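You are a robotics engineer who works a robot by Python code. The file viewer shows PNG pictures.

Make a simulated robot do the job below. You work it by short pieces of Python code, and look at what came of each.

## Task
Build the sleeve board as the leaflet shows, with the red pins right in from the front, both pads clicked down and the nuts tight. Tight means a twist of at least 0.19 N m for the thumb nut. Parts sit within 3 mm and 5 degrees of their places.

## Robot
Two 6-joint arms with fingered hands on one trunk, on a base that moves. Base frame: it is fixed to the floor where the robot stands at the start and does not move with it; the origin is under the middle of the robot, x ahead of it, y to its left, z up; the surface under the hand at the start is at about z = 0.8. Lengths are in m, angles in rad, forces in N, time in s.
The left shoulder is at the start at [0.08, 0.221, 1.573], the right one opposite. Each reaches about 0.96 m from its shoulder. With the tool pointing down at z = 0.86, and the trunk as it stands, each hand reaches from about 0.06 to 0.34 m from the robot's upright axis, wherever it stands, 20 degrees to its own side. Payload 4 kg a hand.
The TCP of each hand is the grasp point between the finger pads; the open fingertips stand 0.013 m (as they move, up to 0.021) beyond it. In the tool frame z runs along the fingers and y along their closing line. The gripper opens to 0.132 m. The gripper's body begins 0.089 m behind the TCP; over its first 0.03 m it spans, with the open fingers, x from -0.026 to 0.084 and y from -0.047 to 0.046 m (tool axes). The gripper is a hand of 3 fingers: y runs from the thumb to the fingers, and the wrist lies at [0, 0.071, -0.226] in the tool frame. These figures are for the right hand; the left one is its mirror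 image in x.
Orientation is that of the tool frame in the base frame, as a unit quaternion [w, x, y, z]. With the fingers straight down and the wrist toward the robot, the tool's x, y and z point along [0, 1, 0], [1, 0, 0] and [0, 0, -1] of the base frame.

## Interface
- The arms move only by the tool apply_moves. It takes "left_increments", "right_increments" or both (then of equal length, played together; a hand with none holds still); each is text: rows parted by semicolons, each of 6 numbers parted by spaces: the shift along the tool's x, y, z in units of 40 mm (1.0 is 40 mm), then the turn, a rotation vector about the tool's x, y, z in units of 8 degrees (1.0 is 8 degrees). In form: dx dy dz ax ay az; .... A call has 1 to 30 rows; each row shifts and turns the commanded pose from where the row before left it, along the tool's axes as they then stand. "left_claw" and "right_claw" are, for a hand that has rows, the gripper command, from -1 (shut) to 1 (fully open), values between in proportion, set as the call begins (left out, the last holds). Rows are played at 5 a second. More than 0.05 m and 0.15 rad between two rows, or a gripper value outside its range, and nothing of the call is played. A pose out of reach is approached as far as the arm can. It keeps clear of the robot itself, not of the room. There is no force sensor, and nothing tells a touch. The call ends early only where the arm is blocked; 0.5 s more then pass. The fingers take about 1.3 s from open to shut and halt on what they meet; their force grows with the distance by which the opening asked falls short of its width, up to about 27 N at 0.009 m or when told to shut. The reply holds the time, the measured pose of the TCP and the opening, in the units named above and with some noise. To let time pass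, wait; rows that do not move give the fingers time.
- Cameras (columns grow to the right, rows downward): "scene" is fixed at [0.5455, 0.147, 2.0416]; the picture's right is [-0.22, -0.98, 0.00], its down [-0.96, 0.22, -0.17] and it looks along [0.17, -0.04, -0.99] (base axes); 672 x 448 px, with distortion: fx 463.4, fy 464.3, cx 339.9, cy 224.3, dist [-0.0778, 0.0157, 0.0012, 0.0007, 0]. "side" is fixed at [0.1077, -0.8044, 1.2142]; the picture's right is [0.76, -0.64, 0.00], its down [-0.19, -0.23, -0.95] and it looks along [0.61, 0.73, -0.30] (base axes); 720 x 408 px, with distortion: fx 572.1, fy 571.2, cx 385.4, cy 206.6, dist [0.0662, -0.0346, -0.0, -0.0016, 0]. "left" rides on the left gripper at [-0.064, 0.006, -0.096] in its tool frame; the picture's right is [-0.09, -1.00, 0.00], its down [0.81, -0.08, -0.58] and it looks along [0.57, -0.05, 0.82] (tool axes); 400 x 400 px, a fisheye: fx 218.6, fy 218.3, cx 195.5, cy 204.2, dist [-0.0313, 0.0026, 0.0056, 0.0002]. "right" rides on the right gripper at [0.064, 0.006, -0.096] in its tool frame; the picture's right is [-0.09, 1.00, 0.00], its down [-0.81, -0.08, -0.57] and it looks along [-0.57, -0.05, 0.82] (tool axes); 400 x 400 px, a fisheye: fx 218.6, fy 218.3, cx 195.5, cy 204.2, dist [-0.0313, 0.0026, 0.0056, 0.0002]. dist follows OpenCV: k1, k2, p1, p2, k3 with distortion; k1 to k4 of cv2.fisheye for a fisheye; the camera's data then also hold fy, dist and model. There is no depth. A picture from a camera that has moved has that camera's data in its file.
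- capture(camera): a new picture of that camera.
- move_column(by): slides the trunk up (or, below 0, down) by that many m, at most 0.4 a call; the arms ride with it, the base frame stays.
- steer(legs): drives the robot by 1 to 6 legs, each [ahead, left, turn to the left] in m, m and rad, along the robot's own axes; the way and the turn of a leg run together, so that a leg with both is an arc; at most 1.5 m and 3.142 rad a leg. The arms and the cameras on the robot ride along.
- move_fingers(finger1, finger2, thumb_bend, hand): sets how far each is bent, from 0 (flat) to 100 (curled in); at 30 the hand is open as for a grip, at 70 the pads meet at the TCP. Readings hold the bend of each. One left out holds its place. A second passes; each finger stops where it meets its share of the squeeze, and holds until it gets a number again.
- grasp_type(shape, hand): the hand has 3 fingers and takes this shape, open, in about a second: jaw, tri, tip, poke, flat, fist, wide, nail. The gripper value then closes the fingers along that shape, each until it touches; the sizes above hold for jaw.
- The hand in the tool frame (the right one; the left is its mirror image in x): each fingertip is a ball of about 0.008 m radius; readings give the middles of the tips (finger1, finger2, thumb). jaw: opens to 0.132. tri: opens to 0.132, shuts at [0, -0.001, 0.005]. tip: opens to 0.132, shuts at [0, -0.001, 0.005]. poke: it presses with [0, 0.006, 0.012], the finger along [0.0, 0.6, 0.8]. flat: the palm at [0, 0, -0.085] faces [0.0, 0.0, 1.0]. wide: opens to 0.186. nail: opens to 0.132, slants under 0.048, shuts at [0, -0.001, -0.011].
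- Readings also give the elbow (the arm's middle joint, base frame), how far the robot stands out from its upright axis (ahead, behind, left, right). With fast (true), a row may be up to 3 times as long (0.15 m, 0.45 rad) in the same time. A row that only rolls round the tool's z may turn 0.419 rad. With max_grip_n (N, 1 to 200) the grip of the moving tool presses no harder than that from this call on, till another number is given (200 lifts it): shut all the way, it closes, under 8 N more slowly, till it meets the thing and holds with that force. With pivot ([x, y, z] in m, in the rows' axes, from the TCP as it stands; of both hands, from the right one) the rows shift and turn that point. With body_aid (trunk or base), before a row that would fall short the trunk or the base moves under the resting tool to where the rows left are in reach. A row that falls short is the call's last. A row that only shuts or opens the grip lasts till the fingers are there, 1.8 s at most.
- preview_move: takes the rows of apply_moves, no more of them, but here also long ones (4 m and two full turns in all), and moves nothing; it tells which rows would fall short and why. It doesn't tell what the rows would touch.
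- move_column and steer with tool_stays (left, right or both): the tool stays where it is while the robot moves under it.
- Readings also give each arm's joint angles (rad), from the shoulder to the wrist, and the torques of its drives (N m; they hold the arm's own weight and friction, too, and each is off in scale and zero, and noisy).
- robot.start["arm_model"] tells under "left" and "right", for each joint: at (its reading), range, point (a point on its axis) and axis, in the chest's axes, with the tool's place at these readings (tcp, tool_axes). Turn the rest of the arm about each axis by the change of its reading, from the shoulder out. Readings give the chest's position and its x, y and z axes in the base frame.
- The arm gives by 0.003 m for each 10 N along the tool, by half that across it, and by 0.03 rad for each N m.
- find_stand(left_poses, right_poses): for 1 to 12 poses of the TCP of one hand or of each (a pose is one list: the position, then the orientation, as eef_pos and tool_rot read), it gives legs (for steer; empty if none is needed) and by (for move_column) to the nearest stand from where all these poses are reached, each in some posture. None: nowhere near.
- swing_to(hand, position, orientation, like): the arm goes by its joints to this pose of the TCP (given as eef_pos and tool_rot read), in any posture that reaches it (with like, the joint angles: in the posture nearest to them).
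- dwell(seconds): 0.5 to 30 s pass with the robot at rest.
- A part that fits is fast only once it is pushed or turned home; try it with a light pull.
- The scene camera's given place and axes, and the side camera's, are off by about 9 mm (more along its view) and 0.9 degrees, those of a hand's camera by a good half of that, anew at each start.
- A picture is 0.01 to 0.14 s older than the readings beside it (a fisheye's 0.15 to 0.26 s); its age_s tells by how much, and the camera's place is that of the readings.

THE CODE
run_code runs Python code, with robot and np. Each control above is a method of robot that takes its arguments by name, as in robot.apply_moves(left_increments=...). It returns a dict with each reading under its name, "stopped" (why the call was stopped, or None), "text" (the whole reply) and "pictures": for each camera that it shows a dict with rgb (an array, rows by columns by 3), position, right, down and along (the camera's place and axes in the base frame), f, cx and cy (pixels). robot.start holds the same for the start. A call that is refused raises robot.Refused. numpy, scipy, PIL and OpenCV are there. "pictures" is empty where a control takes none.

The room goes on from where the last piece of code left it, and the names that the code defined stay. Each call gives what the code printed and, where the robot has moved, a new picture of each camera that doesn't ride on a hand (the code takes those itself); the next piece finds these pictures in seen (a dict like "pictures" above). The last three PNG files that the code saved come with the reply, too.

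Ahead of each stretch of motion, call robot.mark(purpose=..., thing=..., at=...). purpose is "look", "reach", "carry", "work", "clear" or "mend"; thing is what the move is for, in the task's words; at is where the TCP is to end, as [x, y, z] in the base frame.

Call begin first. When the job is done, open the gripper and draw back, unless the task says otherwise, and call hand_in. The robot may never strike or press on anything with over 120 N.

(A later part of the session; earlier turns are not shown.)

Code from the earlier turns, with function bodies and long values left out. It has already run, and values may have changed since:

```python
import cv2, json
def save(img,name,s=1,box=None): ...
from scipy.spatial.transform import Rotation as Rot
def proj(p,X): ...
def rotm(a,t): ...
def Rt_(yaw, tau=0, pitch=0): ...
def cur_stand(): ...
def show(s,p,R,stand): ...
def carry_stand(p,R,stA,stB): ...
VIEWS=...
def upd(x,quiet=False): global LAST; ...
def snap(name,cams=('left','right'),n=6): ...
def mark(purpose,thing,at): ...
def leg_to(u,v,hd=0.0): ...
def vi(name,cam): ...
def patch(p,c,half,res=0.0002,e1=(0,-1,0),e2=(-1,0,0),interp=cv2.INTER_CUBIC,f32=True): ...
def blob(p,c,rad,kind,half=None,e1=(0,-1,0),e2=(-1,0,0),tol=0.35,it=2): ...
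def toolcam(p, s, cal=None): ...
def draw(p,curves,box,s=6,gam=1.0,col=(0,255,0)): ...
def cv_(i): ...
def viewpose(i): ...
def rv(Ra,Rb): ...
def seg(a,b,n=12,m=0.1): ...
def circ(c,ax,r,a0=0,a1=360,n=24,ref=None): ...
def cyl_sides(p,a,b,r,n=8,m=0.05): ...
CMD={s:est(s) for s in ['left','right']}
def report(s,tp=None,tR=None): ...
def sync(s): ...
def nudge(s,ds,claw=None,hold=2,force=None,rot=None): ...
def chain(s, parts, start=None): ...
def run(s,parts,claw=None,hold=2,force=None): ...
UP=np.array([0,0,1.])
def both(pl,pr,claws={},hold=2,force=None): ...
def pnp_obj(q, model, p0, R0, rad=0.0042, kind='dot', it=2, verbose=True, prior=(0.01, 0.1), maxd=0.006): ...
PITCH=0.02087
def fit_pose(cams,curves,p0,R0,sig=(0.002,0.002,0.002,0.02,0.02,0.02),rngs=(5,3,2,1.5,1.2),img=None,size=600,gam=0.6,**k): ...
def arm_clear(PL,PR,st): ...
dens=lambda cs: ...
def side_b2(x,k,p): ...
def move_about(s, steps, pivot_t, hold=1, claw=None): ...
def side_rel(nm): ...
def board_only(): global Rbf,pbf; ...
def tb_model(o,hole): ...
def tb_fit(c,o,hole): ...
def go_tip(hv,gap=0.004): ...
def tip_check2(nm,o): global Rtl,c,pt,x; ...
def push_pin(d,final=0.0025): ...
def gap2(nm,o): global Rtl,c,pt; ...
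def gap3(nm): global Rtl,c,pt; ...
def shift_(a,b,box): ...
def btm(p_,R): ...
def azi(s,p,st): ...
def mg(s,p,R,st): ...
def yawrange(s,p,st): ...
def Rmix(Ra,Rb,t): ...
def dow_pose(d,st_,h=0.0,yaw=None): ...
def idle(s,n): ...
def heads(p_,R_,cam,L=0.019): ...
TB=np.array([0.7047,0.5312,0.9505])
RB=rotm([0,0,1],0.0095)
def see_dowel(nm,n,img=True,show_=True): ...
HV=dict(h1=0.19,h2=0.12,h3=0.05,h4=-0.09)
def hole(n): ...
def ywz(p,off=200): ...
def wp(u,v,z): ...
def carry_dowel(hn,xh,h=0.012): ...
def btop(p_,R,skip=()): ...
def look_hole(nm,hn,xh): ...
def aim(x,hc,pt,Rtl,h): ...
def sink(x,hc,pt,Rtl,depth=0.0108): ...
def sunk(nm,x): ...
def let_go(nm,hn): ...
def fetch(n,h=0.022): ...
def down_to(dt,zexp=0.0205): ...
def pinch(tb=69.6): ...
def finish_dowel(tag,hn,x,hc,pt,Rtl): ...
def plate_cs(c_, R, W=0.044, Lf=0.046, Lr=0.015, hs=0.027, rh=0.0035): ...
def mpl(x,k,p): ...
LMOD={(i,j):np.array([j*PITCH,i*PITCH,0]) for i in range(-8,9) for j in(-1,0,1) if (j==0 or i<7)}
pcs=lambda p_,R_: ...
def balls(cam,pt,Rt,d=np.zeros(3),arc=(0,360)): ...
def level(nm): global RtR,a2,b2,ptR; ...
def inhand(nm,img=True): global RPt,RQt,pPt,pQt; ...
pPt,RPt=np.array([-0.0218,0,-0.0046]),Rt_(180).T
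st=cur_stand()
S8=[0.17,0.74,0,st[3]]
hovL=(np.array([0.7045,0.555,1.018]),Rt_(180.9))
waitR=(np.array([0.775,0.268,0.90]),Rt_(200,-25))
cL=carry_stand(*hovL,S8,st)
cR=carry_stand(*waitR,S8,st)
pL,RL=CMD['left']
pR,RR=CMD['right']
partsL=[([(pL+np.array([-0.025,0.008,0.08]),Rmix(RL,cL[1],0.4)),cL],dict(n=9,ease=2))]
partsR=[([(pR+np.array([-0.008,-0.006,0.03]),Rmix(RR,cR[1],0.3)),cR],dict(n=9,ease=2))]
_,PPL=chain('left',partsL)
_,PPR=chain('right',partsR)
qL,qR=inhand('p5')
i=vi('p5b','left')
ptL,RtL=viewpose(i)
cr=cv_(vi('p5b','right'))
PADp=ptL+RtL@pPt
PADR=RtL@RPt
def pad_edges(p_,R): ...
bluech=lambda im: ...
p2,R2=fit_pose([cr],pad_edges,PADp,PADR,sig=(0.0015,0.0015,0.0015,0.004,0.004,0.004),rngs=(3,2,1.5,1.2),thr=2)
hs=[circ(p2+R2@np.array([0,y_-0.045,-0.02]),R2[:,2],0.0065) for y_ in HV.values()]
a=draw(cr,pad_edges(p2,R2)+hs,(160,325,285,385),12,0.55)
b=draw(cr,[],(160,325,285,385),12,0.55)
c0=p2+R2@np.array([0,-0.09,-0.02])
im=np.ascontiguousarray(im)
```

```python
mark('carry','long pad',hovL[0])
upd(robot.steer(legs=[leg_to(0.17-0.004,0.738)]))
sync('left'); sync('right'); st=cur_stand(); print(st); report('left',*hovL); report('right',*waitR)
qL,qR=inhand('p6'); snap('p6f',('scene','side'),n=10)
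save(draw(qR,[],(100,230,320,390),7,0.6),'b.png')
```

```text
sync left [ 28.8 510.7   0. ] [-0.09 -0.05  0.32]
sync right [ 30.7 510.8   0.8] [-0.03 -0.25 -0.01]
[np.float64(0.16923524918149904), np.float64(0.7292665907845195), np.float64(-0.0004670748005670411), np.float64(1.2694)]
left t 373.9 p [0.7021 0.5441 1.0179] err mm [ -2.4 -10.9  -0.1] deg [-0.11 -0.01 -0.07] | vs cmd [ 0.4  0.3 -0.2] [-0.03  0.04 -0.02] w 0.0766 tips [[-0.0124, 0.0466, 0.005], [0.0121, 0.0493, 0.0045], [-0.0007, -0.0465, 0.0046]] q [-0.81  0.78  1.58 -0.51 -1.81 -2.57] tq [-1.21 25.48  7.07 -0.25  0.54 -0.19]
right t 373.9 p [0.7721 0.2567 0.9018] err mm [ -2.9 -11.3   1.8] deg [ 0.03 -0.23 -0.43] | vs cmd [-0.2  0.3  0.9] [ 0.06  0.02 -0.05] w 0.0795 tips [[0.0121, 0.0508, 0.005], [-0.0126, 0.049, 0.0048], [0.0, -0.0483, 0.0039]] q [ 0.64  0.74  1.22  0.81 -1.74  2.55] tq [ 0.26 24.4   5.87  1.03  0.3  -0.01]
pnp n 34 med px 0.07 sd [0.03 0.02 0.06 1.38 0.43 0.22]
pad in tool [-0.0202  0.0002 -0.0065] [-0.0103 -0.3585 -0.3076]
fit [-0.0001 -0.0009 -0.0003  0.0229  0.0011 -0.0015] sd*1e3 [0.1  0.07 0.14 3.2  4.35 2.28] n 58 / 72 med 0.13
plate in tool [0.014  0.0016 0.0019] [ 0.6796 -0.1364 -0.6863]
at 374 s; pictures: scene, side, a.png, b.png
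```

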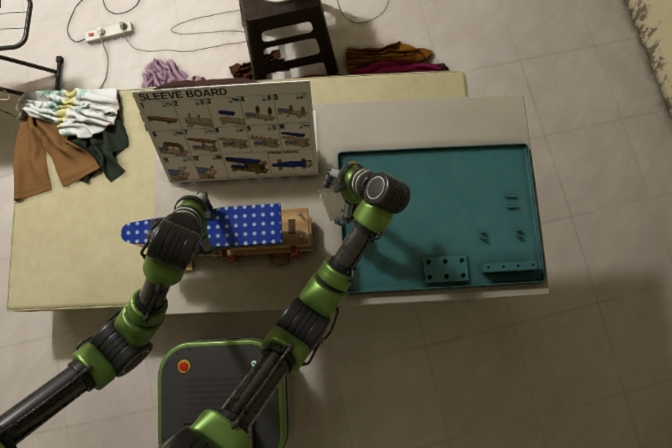

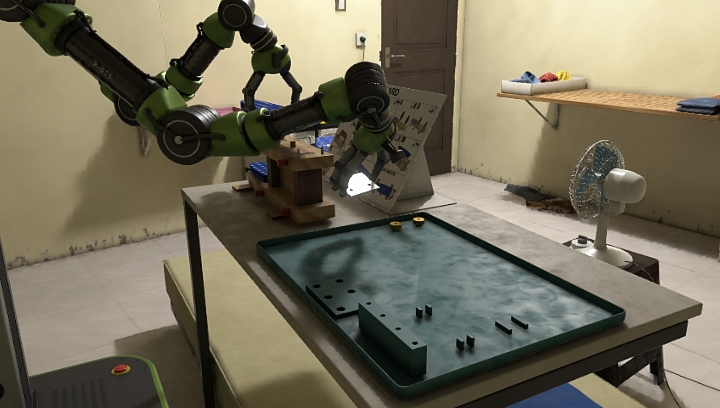

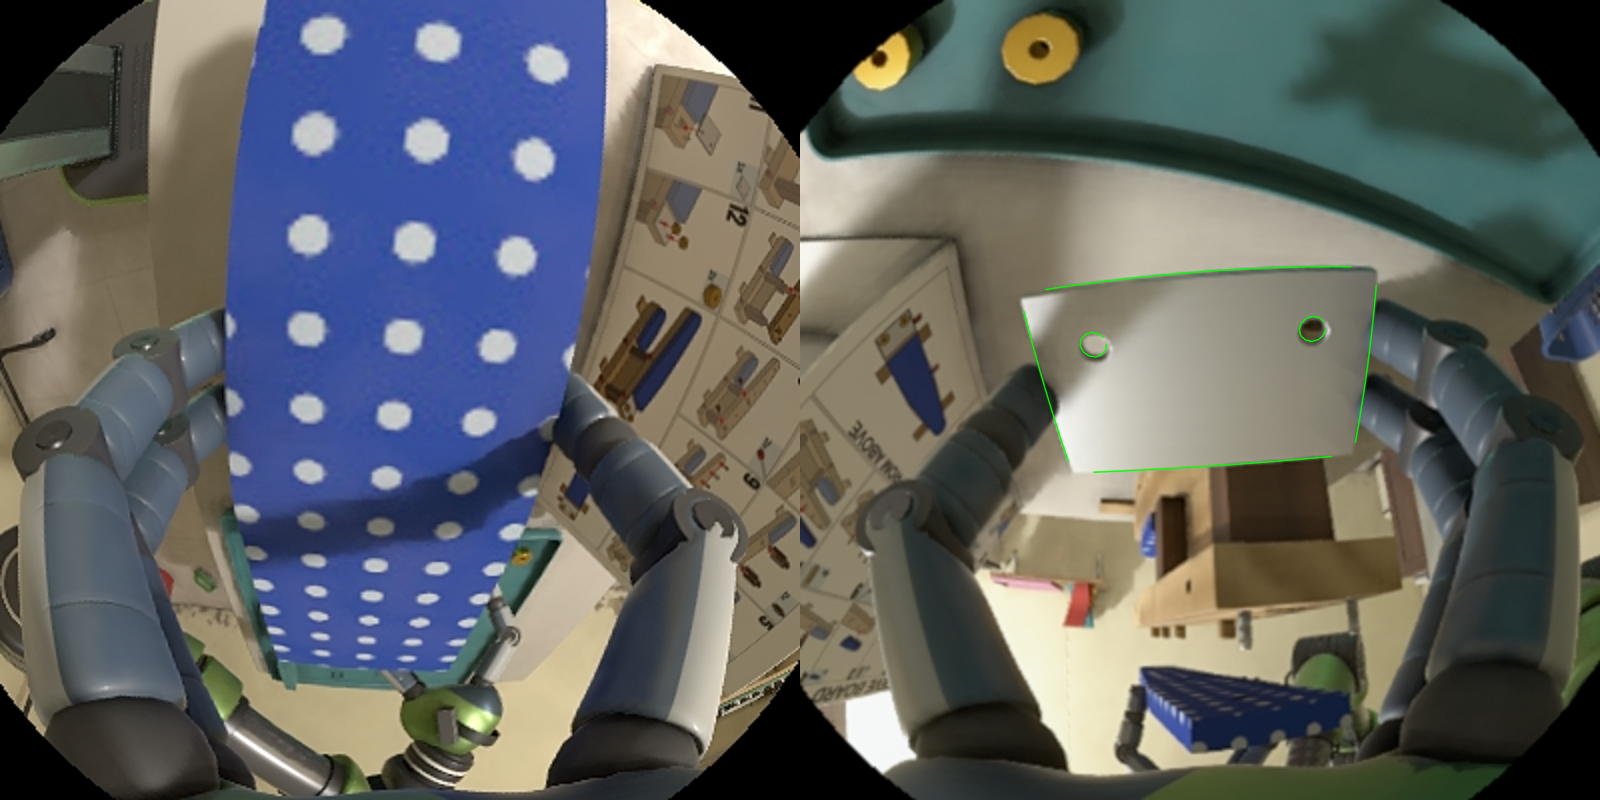

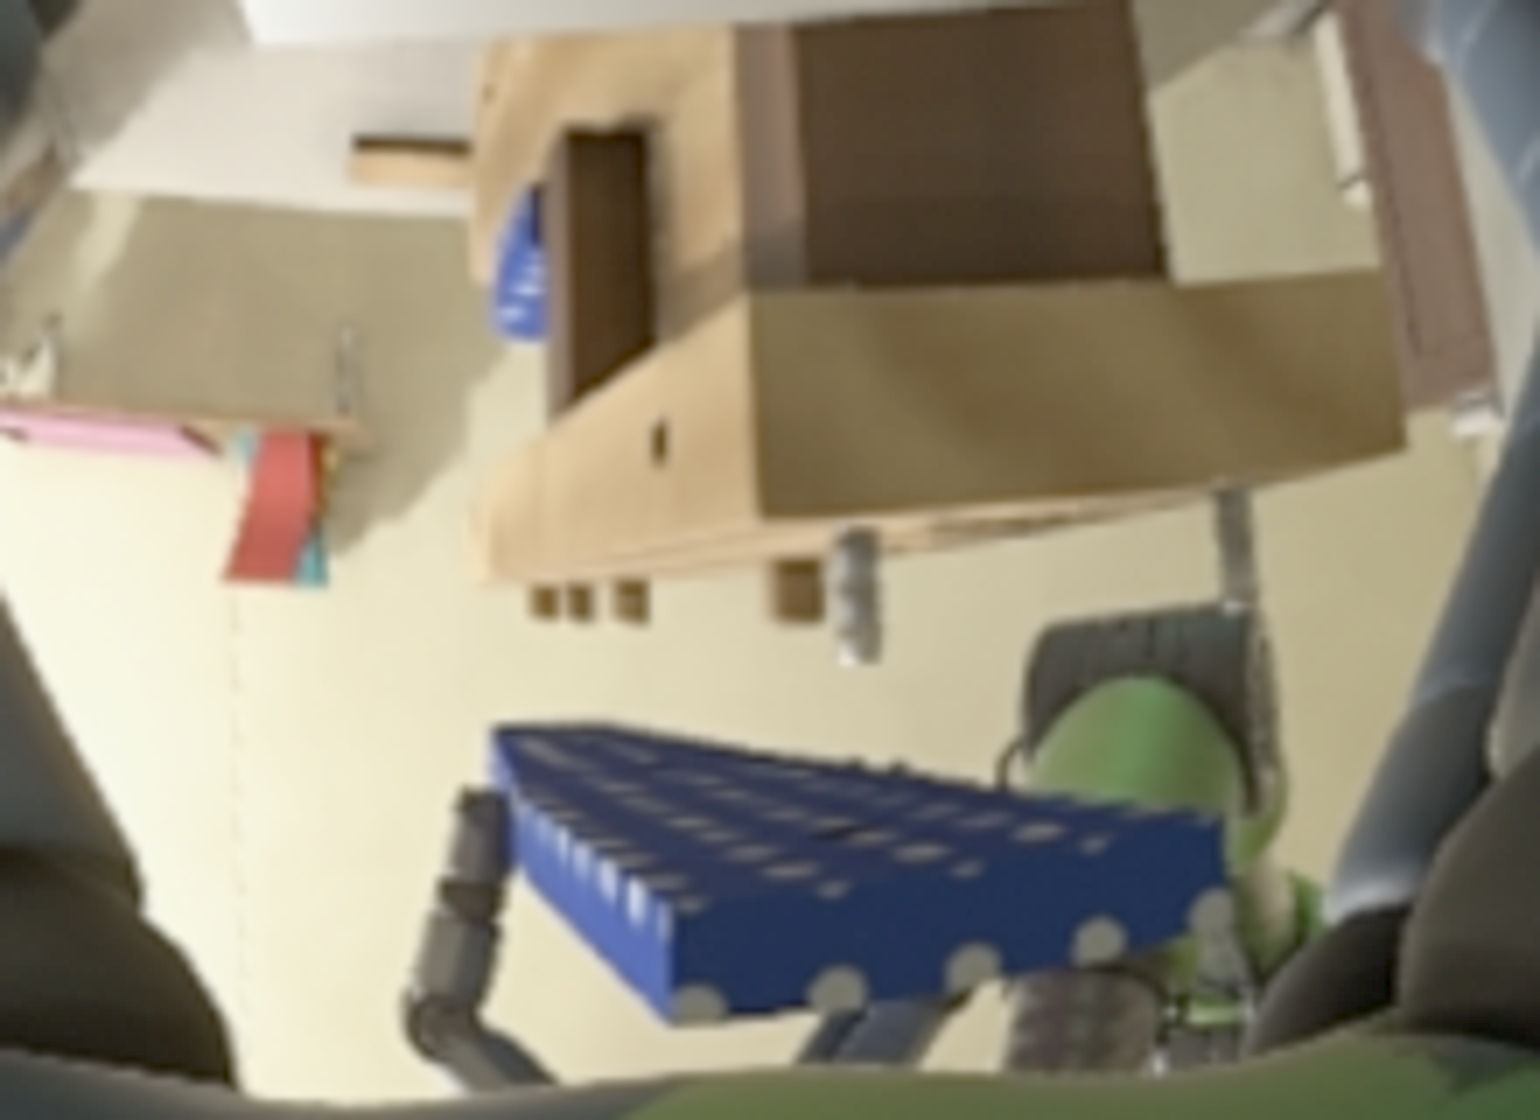

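```python
def bside(p_,R,cam,dow=True):
    f=lambda a,b,z=0:p_+R@np.array([a,b,z]); T=-0.025
    cs=[seg(f(-0.045,-0.21,T),f(0.045,-0.21,T),20,0.05),seg(f(0.045,-0.21,T),f(0.045,-0.21,0),8,0.1),seg(f(-0.045,-0.21,T),f(-0.045,-0.21,0),8,0.1),seg(f(0.045,-0.205,T),f(0.045,-0.02,T),16,0)]
    cs+=[seg(f(-0.02,-0.21,0),f(0.045,-0.21,0),12,0.05)]
    if dow:
        for y_ in HV.values(): cs+=cyl_sides(cam,f(0,y_,0.003),f(0,y_,0.012),0.006,4)
    for s_ in(-1,1): cs+=cyl_sides(cam,f(0.027*s_,-0.19,0.004),f(0.027*s_,-0.19,0.015),0.003,4)
    return cs
def btopall(p_,R):
    f=lambda a,b,z=0:p_+R@np.array([a,b,z]); A,B=0.0177,0.00855
    q=[f(-A,-B),f(-A,B),f(A,B),f(A,-B)]; cs=[seg(q[j],q[(j+1)%4],10,0.12) for j in range(4)]
    cs+=[seg(f(s_*0.045,-0.205),f(s_*0.045,-0.01),24,0) for s_ in(-1,1)]+[seg(f(s_*0.0445,0),f(s_*0.0255,0.2),24,0) for s_ in(-1,1)]+[seg(f(-0.04,-0.21),f(0.04,-0.21),10,0),circ(f(0,0.205),R[:,2],0.025,-80,80,12,ref=R[:,1])]
    return cs
for nm,cam in(('d4c','left'),('d4e','left'),('d3c','left'),('d2c','left'),('p0','scene')):
    c=cv_(vi(nm,cam)); a,b=fit_pose([c],btopall,TB,RB,sig=(0.003,0.003,0.0005 if cam=='scene' else 0.002,0.003,0.003,0.02),rngs=(3,2,1.5,1.2),verbose=False); print(nm,a,rv(b,np.eye(3)))
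snap('p6b',('left','right'),n=20); cr=cv_(vi('p6b','right')); ptL,RtL=viewpose(vi('p6b','left')); PADp=ptL+RtL@pPt; PADR=RtL@RPt; print('pad by left',PADp,rv(PADR,np.eye(3)))
pb_,Rb_=fit_pose([cr],lambda p_,R_:bside(p_,R_,cr),TB,RB,sig=(0.002,0.002,0.002,0.004,0.004,0.006),rngs=(4,3,2,1.5,1.2),thr=2); print('board by right',pb_,rv(Rb_,np.eye(3)))
p2,R2=fit_pose([cr],pad_edges,PADp,PADR,sig=(0.002,0.002,0.002,0.004,0.004,0.004),rngs=(3,2,1.5,1.2),thr=2); print('pad by right',p2,rv(R2,np.eye(3)))
a,b=pnp_obj(cv_(vi('p6f','scene')),{k:v for k,v in LMOD.items() if k[0]<-2 or k[0]>5},PADp,PADR,prior=(0.002,0.003)); print('pad by scene',a,rv(b,np.eye(3)))
save(draw(cr,bside(pb_,Rb_,cr)+pad_edges(p2,R2),(160,260,310,385),10,0.6),'a.png')
c=cv_(vi('p6','left')); save(np.rot90(draw(c,[],(290,30,400,220),9,0.7),2),'b.png')
```

```text
d4c [0.7039 0.5306 0.9493] [-0.0366  0.15    0.3407]
d4e [0.7046 0.531  0.9508] [-0.0437  0.0831  0.2573]
d3c [0.7039 0.5323 0.9523] [-0.1076  0.0486  0.4482]
d2c [0.7059 0.5336 0.9481] [-0.248  -0.0241  0.6625]
p0 [0.7046 0.5326 0.9502] [-0.0964  0.0766  0.4657]
pad by left [0.7016 0.5643 1.0242] [-0.0708 -0.3615  0.5937]
fit [-0.0004 -0.0004  0.0016 -0.0024  0.0017 -0.0056] sd*1e3 [0.16 0.29 0.32 1.49 1.97 0.65] n 109 / 112 med 0.21
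board by right [0.7043 0.5308 0.9521] [-0.1374  0.0975  0.2233]
fit [-0.0031  0.002   0.0021  0.0021  0.0028  0.0021] sd*1e3 [0.27 0.5  0.2  1.07 2.44 1.28] n 77 / 77 med 0.11
pad by right [0.6985 0.5663 1.0262] [ 0.0506 -0.2009  0.7162]
pnp n 23 med px 0.03 sd [0.17 0.22 0.86 2.41 2.92 0.67]
pad by scene [0.7022 0.5651 1.0235] [-0.0714 -0.3414  0.6395]
at 374 s; pictures: a.png, b.png
```

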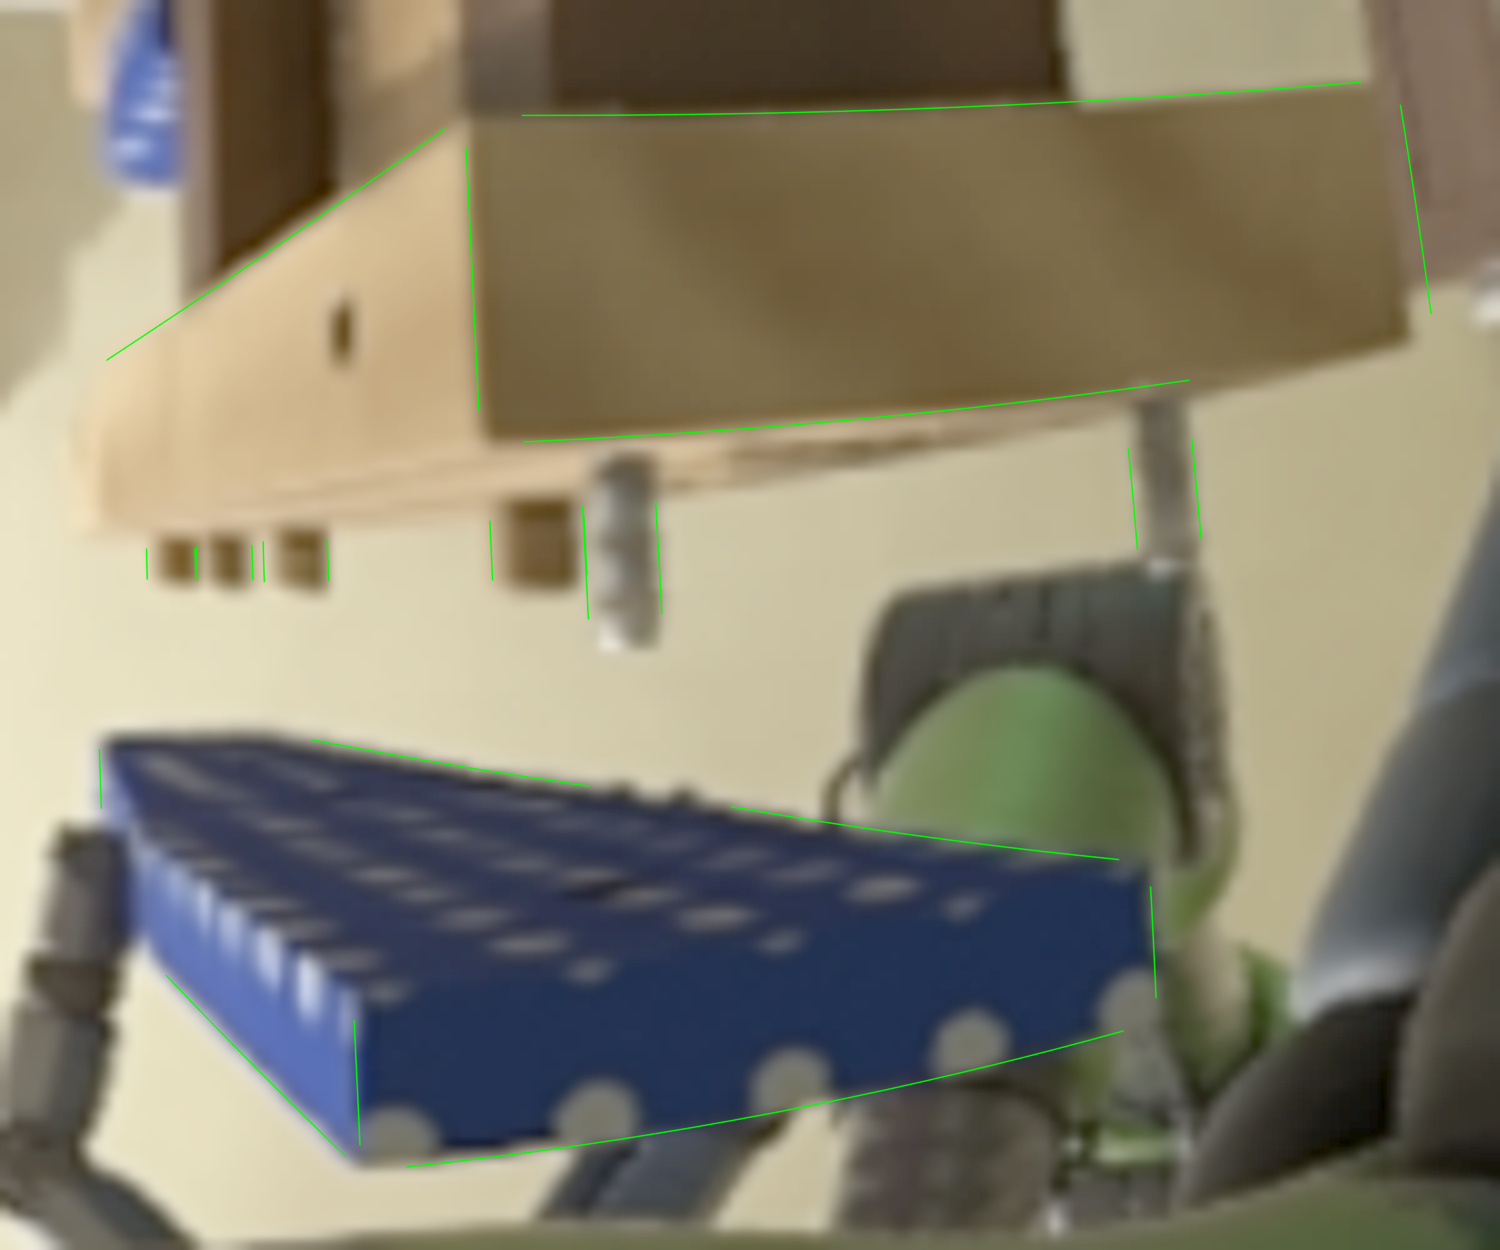

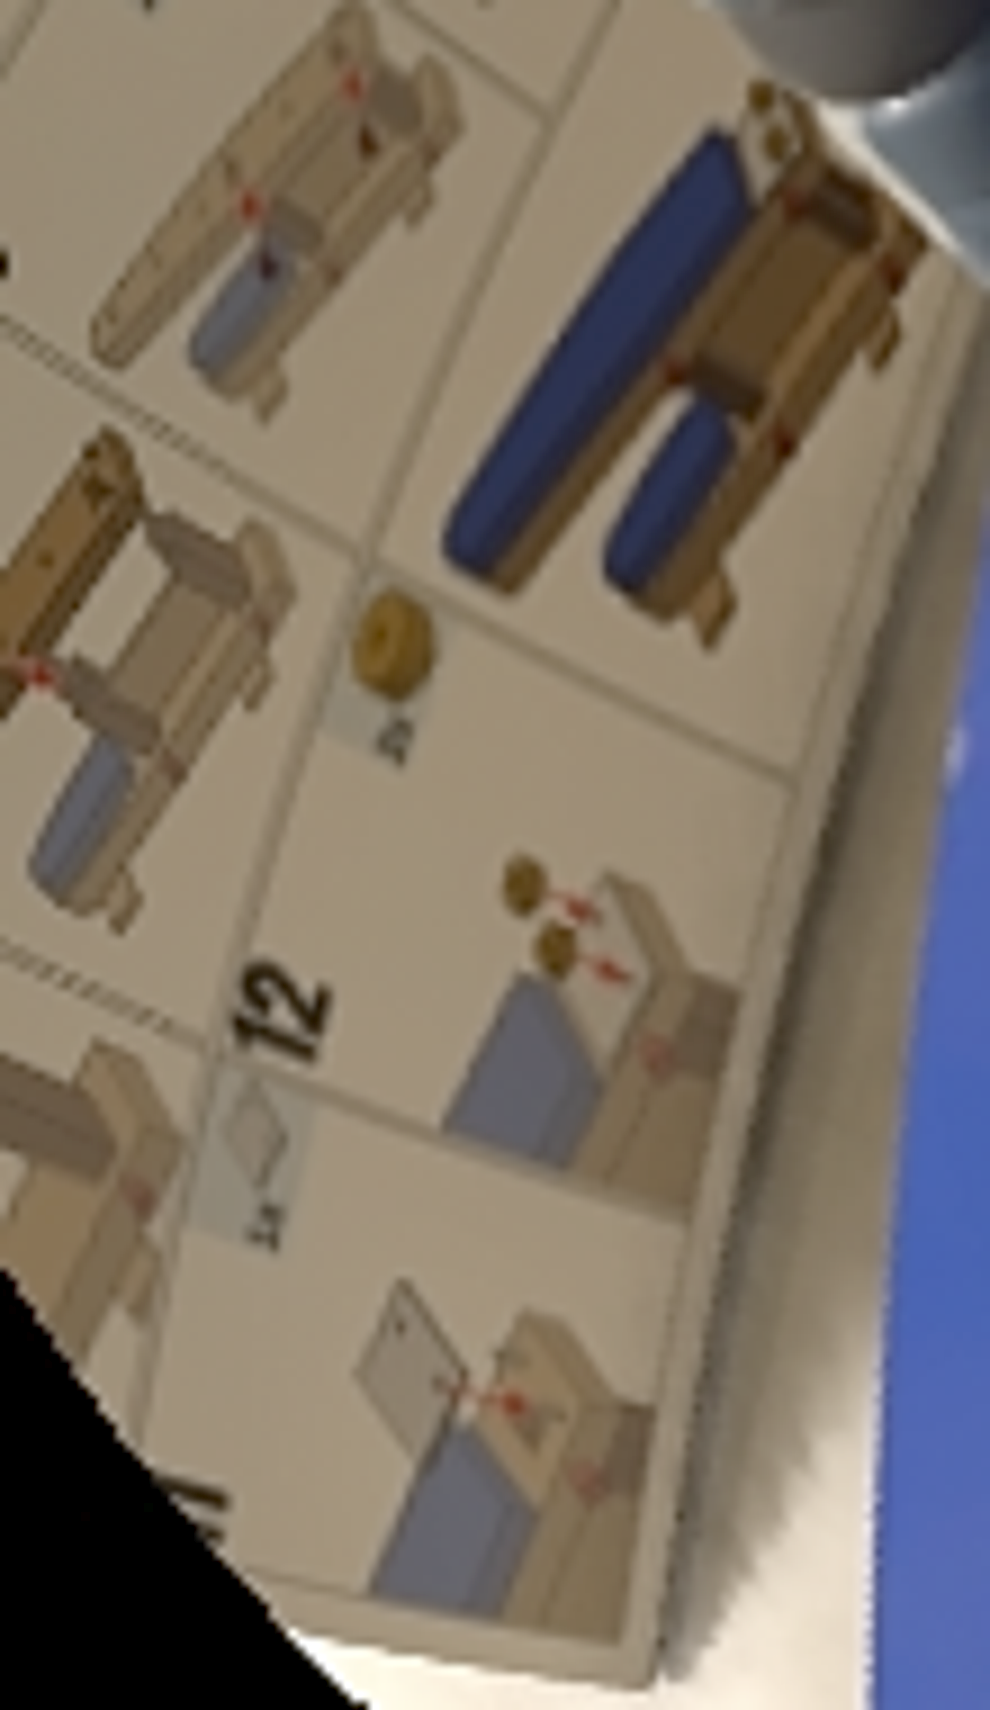

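```python
TB=np.array([0.7045,0.5315,0.9505]); RB=rotm([0,0,1],np.radians(0.40)); e=RB[:,0]
def move_pad(pn,Rn,po,Ro,n=4,hold=2):
    dR=Rn@Ro.T; p,R=CMD['left']; pt_=po-Ro@RPt.T@pPt
    tg=p+(pn+dR@(pt_-po)-pt_); print('shift',((tg-p)*1000).round(1),rv(dR,np.eye(3)).round(2)); run('left',[([(tg,dR@R)],dict(n=n,ease=1 if n>2 else 0))],hold=hold)
mark('carry','long pad',TB+np.array([0,0.025,0.0135]))
move_pad(TB+RB@np.array([0,0.045,0.0395]),RB,np.array([0.7019,0.5647,1.0241]),Rot.from_rotvec(np.radians([-0.05,-0.35,0.62])).as_matrix())
def bside(p_,R,cam,dow=True):
    f=lambda a,b,z=0:p_+R@np.array([a,b,z]); T=-0.025
    cs=[seg(f(-0.045,-0.21,T),f(0.045,-0.21,T),20,0.05),seg(f(0.045,-0.21,T),f(0.045,-0.21,0),8,0.1),seg(f(-0.045,-0.21,T),f(-0.045,-0.21,0),8,0.1),seg(f(0.045,-0.205,T),f(0.045,-0.02,T),16,0)]
    cs+=[seg(f(-0.02,-0.21,0),f(0.045,-0.21,0),12,0.05)]
    if dow:
        for y_ in HV.values(): cs+=cyl_sides(cam,f(0,y_,0.003),f(0,y_,0.012),0.0057,4)
    for s_ in(-1,1): cs+=cyl_sides(cam,f(0.027*s_,-0.19,0.004),f(0.027*s_,-0.19,0.015),0.0025,4)
    return cs
snap('p7',('left','right','scene'),n=15); cr=cv_(vi('p7','right')); ptL,RtL=viewpose(vi('p7','left'))
qL=toolcam(VIEWS[vi('p7','left')]['pic'],'left'); pPt,RPt=pnp_obj(qL,LMOD,pPt,RPt)
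PADp=ptL+RtL@pPt; PADR=RtL@RPt; print('pad by left',PADp,rv(PADR,np.eye(3)))
pb_,Rb_=fit_pose([cr],lambda p_,R_:bside(p_,R_,cr),TB+[-0.002,0.002,0.0015],RB,sig=(0.003,0.003,0.002,0.004,0.004,0.006),rngs=(3,2,1.5,1.2),thr=2); print('board by right',pb_,rv(Rb_,np.eye(3)))
def pad_edges2(p_,R):
    f=lambda a,b,z=0:p_+R@np.array([a,b,z]); T=-0.02
    return [seg(f(-0.045,-0.185),f(0.045,-0.185),20,0.05),seg(f(0.045,-0.185),f(0.045,-0.06),12,0.05),seg(f(-0.045,-0.185,T),f(-0.045,-0.185,0),6,0.15),
            seg(f(0.025,0.162,T),f(0.025,0.162,0),5,0.1),seg(f(0.045,-0.185,T),f(0.045,-0.185,0),6,0.15),seg(f(-0.045,-0.185,T),f(-0.045,-0.06,T),14,0.05)]
p2,R2=fit_pose([cr],pad_edges2,PADp+[-0.002,0.002,0.0015],PADR,sig=(0.003,0.003,0.002,0.004,0.004,0.004),rngs=(3,2,1.5,1.2),thr=2); print('pad by right',p2,rv(R2,np.eye(3)),'rel',Rb_.T@(p2-pb_))
a,b=pnp_obj(cv_(vi('p7','scene')),{k:v for k,v in LMOD.items() if k[0]<-2 or k[0]>5},PADp,PADR,prior=(0.002,0.003)); print('pad by scene',a,rv(b,np.eye(3)))
save(np.vstack([draw(cr,bside(pb_,Rb_,cr)+pad_edges2(p2,R2),(160,265,310,350),10,0.6),draw(cr,[],(160,265,310,350),10,0.6)]),'a.png')
```

```text
shift [  2.2  11.8 -34.1] [ 0.05  0.35 -0.22]
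left t 375.3 p [0.704  0.5548 0.9846] err mm [ 0.1 -0.7  0.7] deg [ 0.04 -0.32  0.17] | vs cmd [ 0.1 -0.7  0.7] [ 0.04 -0.32  0.17] w 0.0766 tips [[-0.0124, 0.0466, 0.005], [0.0121, 0.0493, 0.0045], [-0.0007, -0.0465, 0.0046]] q [-0.8   0.71  1.6  -0.5  -1.76 -2.56] tq [-0.42 23.28  7.44 -0.36  0.48 -0.15]
pnp n 34 med px 0.07 sd [0.03 0.02 0.06 1.36 0.43 0.22]
pad by left [0.7031 0.5744 0.9908] [ 0.009  -0.4109  0.5408]
fit [ 0.0009 -0.0043 -0.0015 -0.0022  0.0009 -0.0014] sd*1e3 [0.16 0.33 0.33 1.54 1.98 0.66] n 110 / 112 med 0.23
board by right [0.7034 0.5292 0.9505] [-0.1234  0.0498  0.3169]
fit [-0.0016  0.0012 -0.0011  0.0024  0.0005  0.0045] sd*1e3 [0.37 0.61 0.33 1.94 2.2  1.67] n 59 / 63 med 0.12
pad by right [0.6996 0.5776 0.9912] [ 0.1485 -0.3791  0.8001] rel [-0.0036  0.0482  0.0408]
pnp n 23 med px 0.02 sd [0.17 0.23 0.88 2.44 2.91 0.63]
pad by scene [0.7042 0.5758 0.9899] [ 0.0171 -0.3939  0.6299]
at 375 s; pictures: scene, side, a.png
```

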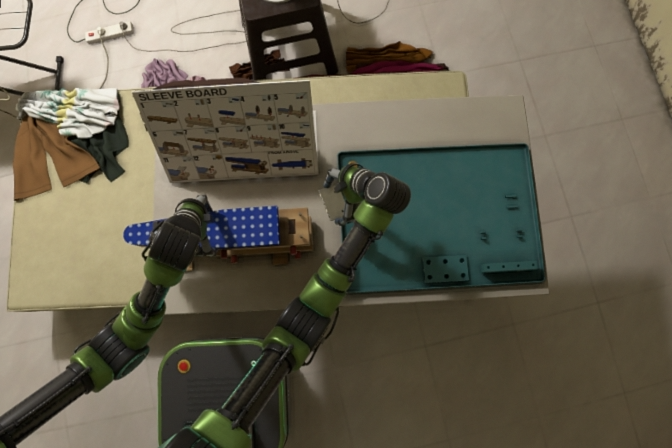

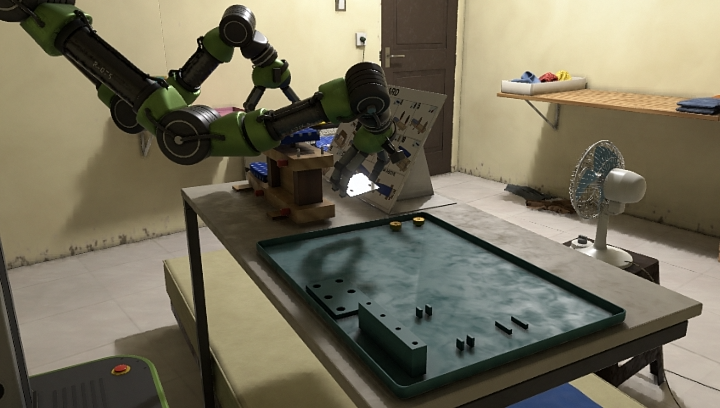

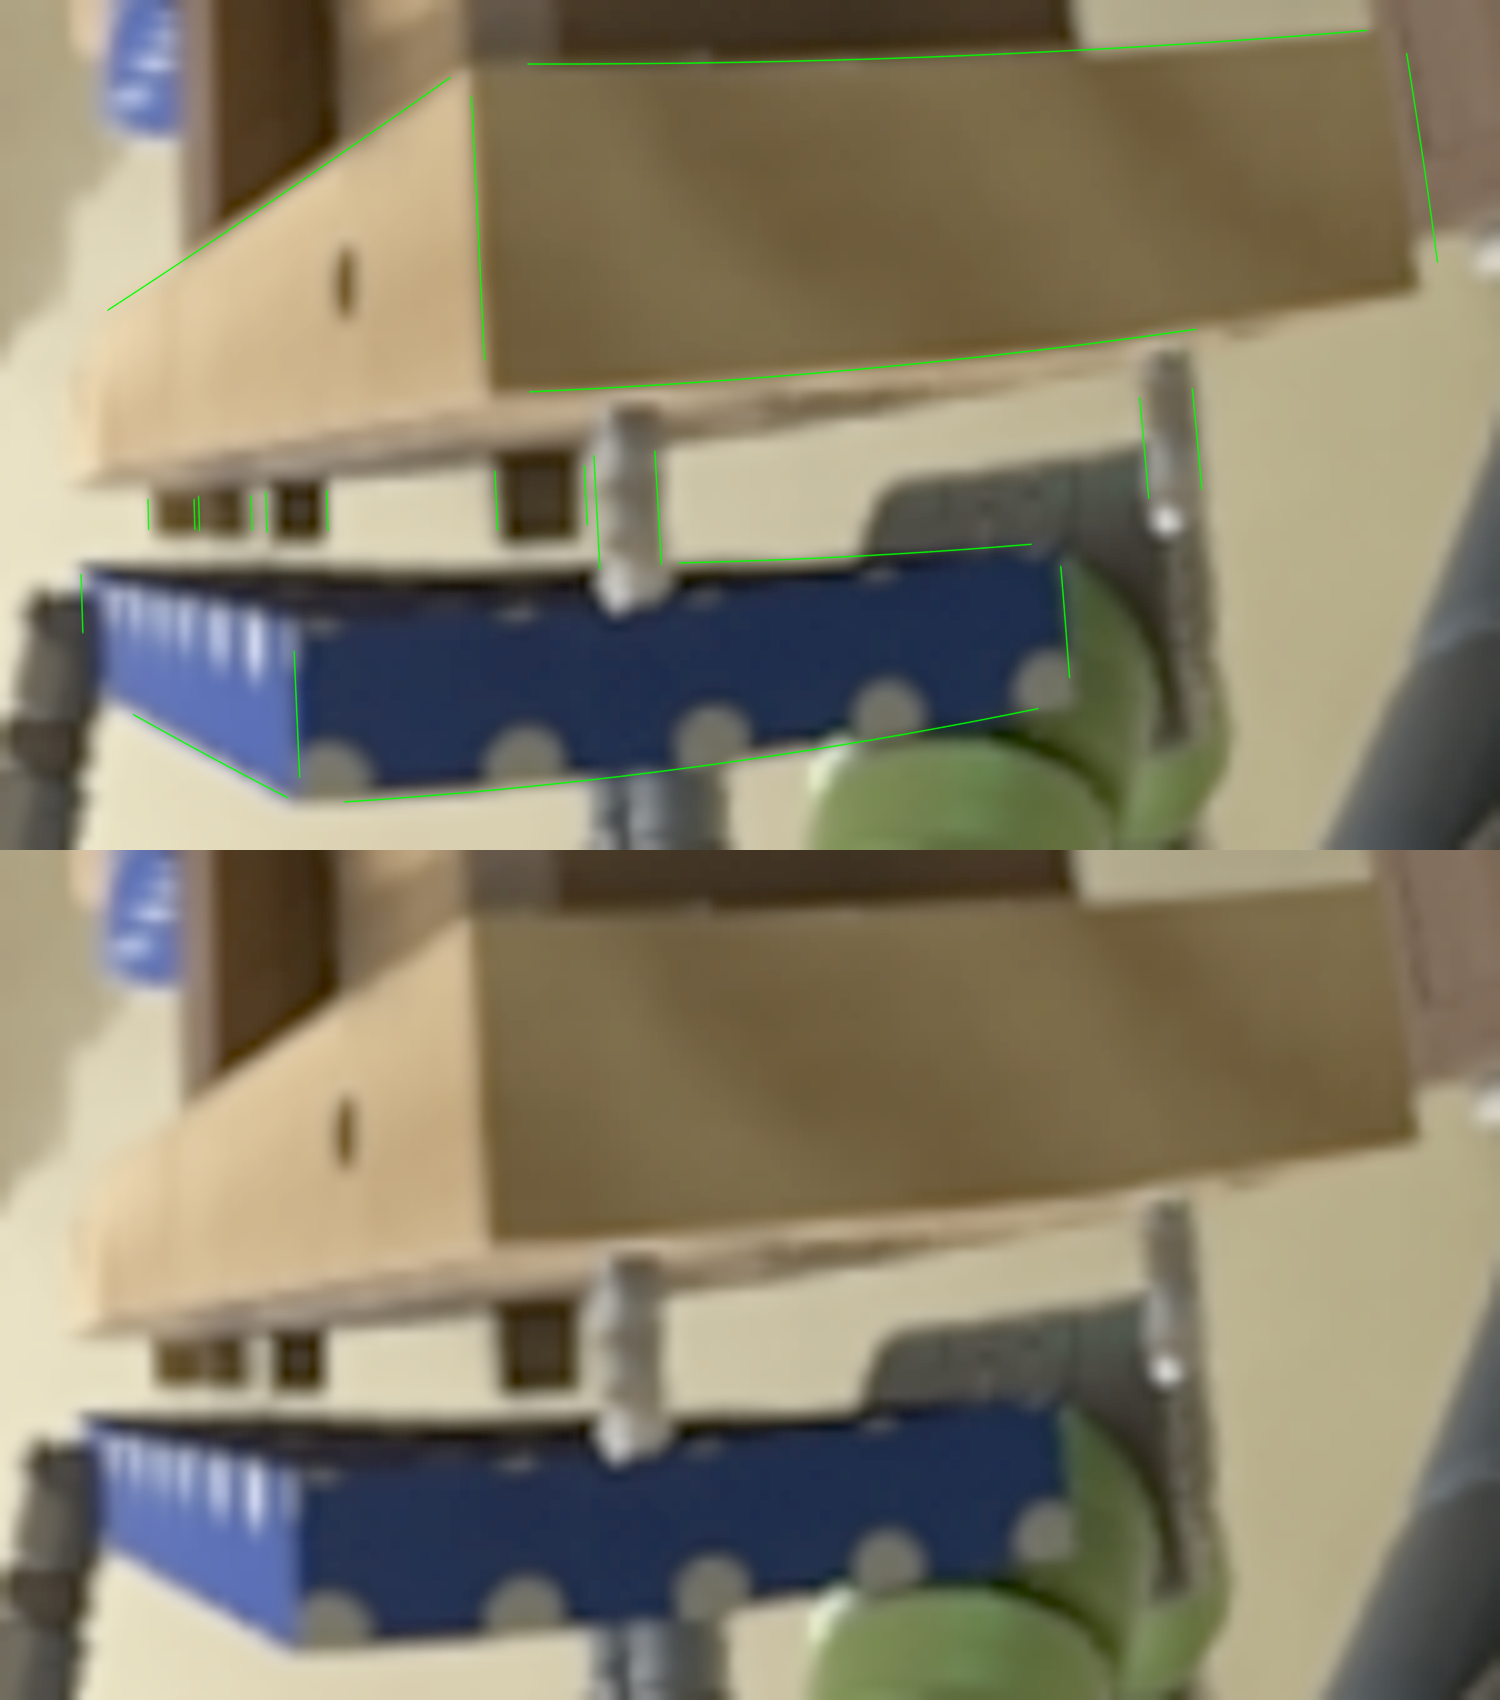

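```python
def centre_u(cam,c0,half,zs,sign,ch=lambda im:im.mean(-1),lin=True):
    # profile along u through c0 (averaged over heights zs), centre of the bump
    us=np.arange(-half,half+1e-9,0.0001); pr=0
    img=cam['rgb'].astype(np.float32)
    if lin: img=255*(img/255)**2.2
    for z in zs:
        X=np.array(c0)+us[:,None]*np.array([1,0,0.])+UP*z; uv=proj(cam,X).astype(np.float32)
        pr=pr+ch(cv2.remap(img,uv[None,:,0],uv[None,:,1],cv2.INTER_CUBIC))[0]
    pr=sign*pr; k=pr.argmax(); 
    kk=len(us)//2; k=kk-30+pr[kk-30:kk+30].argmax()
    l=pr[:k].min(); r=pr[k:].min(); top=pr[k]
    a=np.where(pr[:k]<(top+l)/2)[0][-1]; b=k+np.where(pr[k:]<(top+r)/2)[0][0]
    return (us[a]+us[b])/2*1000,(us[b]-us[a])*1000
def lateral(cr,pp_,Rp_):
    f=lambda a,b,z=0:TB+RB@np.array([a,b,z]); g=lambda a,b,z=0:pp_+Rp_@np.array([a,b,z])
    print('h4',centre_u(cr,f(0,-0.09),0.0095,[0.006,0.008,0.01],-1),'h3',centre_u(cr,f(0,0.05),0.01,[0.006,0.008,0.01],-1))
    print('studs',centre_u(cr,f(0.027,-0.19),0.005,[0.008,0.01,0.012],-1))
    print('pad dots',[centre_u(cr,g(j*PITCH,-0.185),0.009,[-0.001,-0.002],1) for j in(-1,0,1)])
lateral(cr,TB+RB@np.array([0,0.045,0.0412]),RB)
sc=cv_(vi('p7','scene'))
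def bend_(p_,R):
    f=lambda a,b,z=0:p_+R@np.array([a,b,z]); A,B=0.0177,0.00855
    q=[f(-A,-0.17-B),f(-A,-0.17+B),f(A,-0.17+B),f(A,-0.17-B)]
    return [seg(q[j],q[(j+1)%4],6,0.15) for j in range(4)]
for nm in('p0','p7'):
    a,b=fit_pose([cv_(vi(nm,'scene'))],bend_,TB,RB,sig=(0.003,0.003,1e-5,1e-5,1e-5,1e-5),rngs=(2,1.5,1.2),verbose=False); print(nm,'mortise2 by scene',((a-TB)*1000).round(2))
sc0=cv_(vi('p0','scene')); 
for n in HV:
    b_=blob(sc0,hole(n)+UP*0.0145,0.0055,'bright',tol=0.6); print(n,None if b_ is None else ((b_[0]-hole(n))*1000).round(1))
```

```text
h4 (np.float64(-1.3000000000000493), np.float64(12.599999999999923)) h3 (np.float64(-2.250000000000047), np.float64(11.49999999999993))
studs (np.float64(2.450000000000019), np.float64(1.3000000000000025))
pad dots [(np.float64(3.349999999999926), np.float64(3.4999999999999787)), (np.float64(-0.6000000000000502), np.float64(2.999999999999982)), (np.float64(-2.7000000000000375), np.float64(7.599999999999954))]
p0 mortise2 by scene [1.05 0.87 0.  ]
p7 mortise2 by scene [1.   0.62 0.  ]
h1 [ 2.1  2.1 14.5]
h2 [ 2.4  2.6 14.5]
h3 [ 1.7  1.7 14.5]
h4 None
at 375 s; pictures: none, as the robot has not moved
```

```python
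def strip(cam,y_,zc,hz):
    c0=TB+RB@np.array([0,y_,zc]); im,X,uv=patch(cam,c0,(0.055,hz),0.00008,e1=RB[:,0],e2=-UP); im=np.ascontiguousarray((255*np.clip(im/255,0,1)**0.6).astype(np.uint8)); return im
def vl(im,xs,col=(0,255,0)):
    for x_ in xs: k=int(round((0.055+x_)/0.00008)); im[::6,k]=col; im[1::6,k]=col
    return im
A=vl(strip(cr,-0.14,0.031,0.016),[-0.045,-2*PITCH,-PITCH,0,PITCH,2*PITCH,0.045])
B=vl(strip(cr,-0.09,0.008,0.012),[-0.006,0.006]); C=vl(strip(cr,-0.19,0.008,0.012),[-0.0295,-0.0245,0.0245,0.0295]); D=vl(strip(cr,-0.21,-0.012,0.016),[-0.045,0.045]); E=vl(strip(cr,0.205,0.008,0.02),[0.025,-0.025])
save(np.vstack([A,B,C,D,E]),'a.png')
```

```text
at 375 s; pictures: a.png
```

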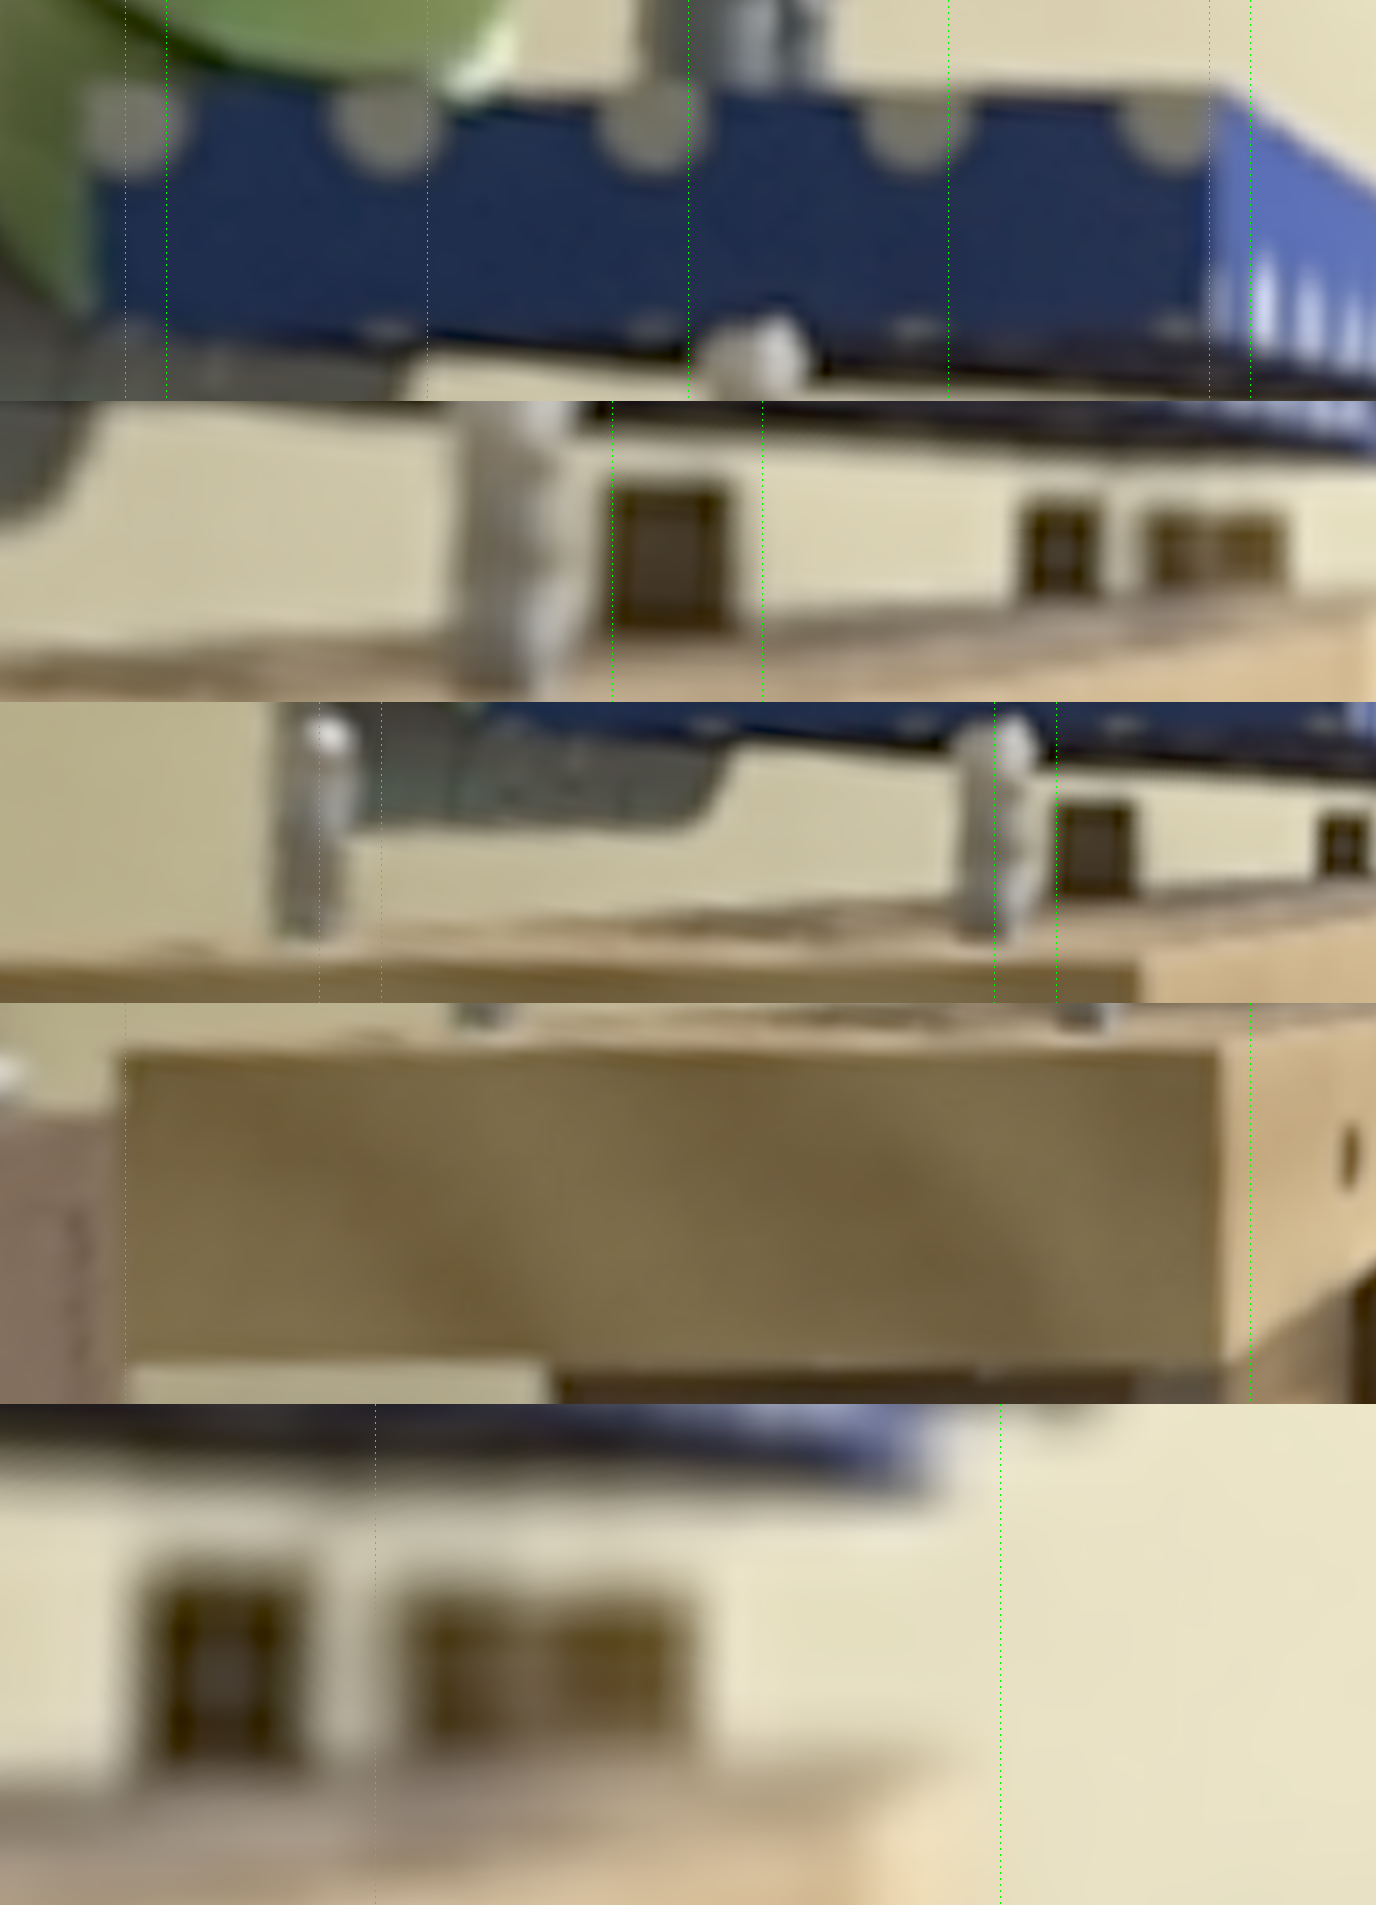

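```python
nudge('left',[[0.0007,0.0016,-0.002],[0,0,-0.003],[0,0,-0.003],[0,0,-0.003]],hold=2,rot=[0,0.15,-0.15])
def padcheck(nm,img=True):
    global pPt,RPt,cr
    snap(nm,('left','right'),n=8); cr=cv_(vi(nm,'right')); ptL,RtL=viewpose(vi(nm,'left'))
    qL=toolcam(VIEWS[vi(nm,'left')]['pic'],'left'); pPt,RPt=pnp_obj(qL,LMOD,pPt,RPt,verbose=False)
    P_=ptL+RtL@pPt; R_=RtL@RPt; print('in tool',pPt,rv(Rt_(180)@RPt,np.eye(3)).round(2),'pad rel',(RB.T@(P_-TB)*1000).round(1),rv(R_,RB).round(2),'lag z %.1f'%((ptL[2]-CMD['left'][0][2])*1000))
    if img: save(draw(cr,[],(160,265,310,350),10,0.6),'a.png')
padcheck('p8')
```

```text
left t 376.6 p [0.7037 0.5567 0.973 ]  | vs cmd [-1.  -0.5  0.1] [ 0.13  0.18 -0.13] w 0.0766 tips [[-0.0124, 0.0466, 0.005], [0.0121, 0.0493, 0.0045], [-0.0007, -0.0465, 0.0046]] q [-0.79  0.69  1.59 -0.48 -1.74 -2.56] tq [-1.01 23.63  7.44 -0.32  0.42 -0.25]
in tool [-0.0202  0.0002 -0.0065] [ 0.04 -0.36 -0.3 ] pad rel [-0.7 45.4 28.8] [ 0.13  0.23 -0.35] lag z -0.2
at 377 s; pictures: scene, side, a.png
```

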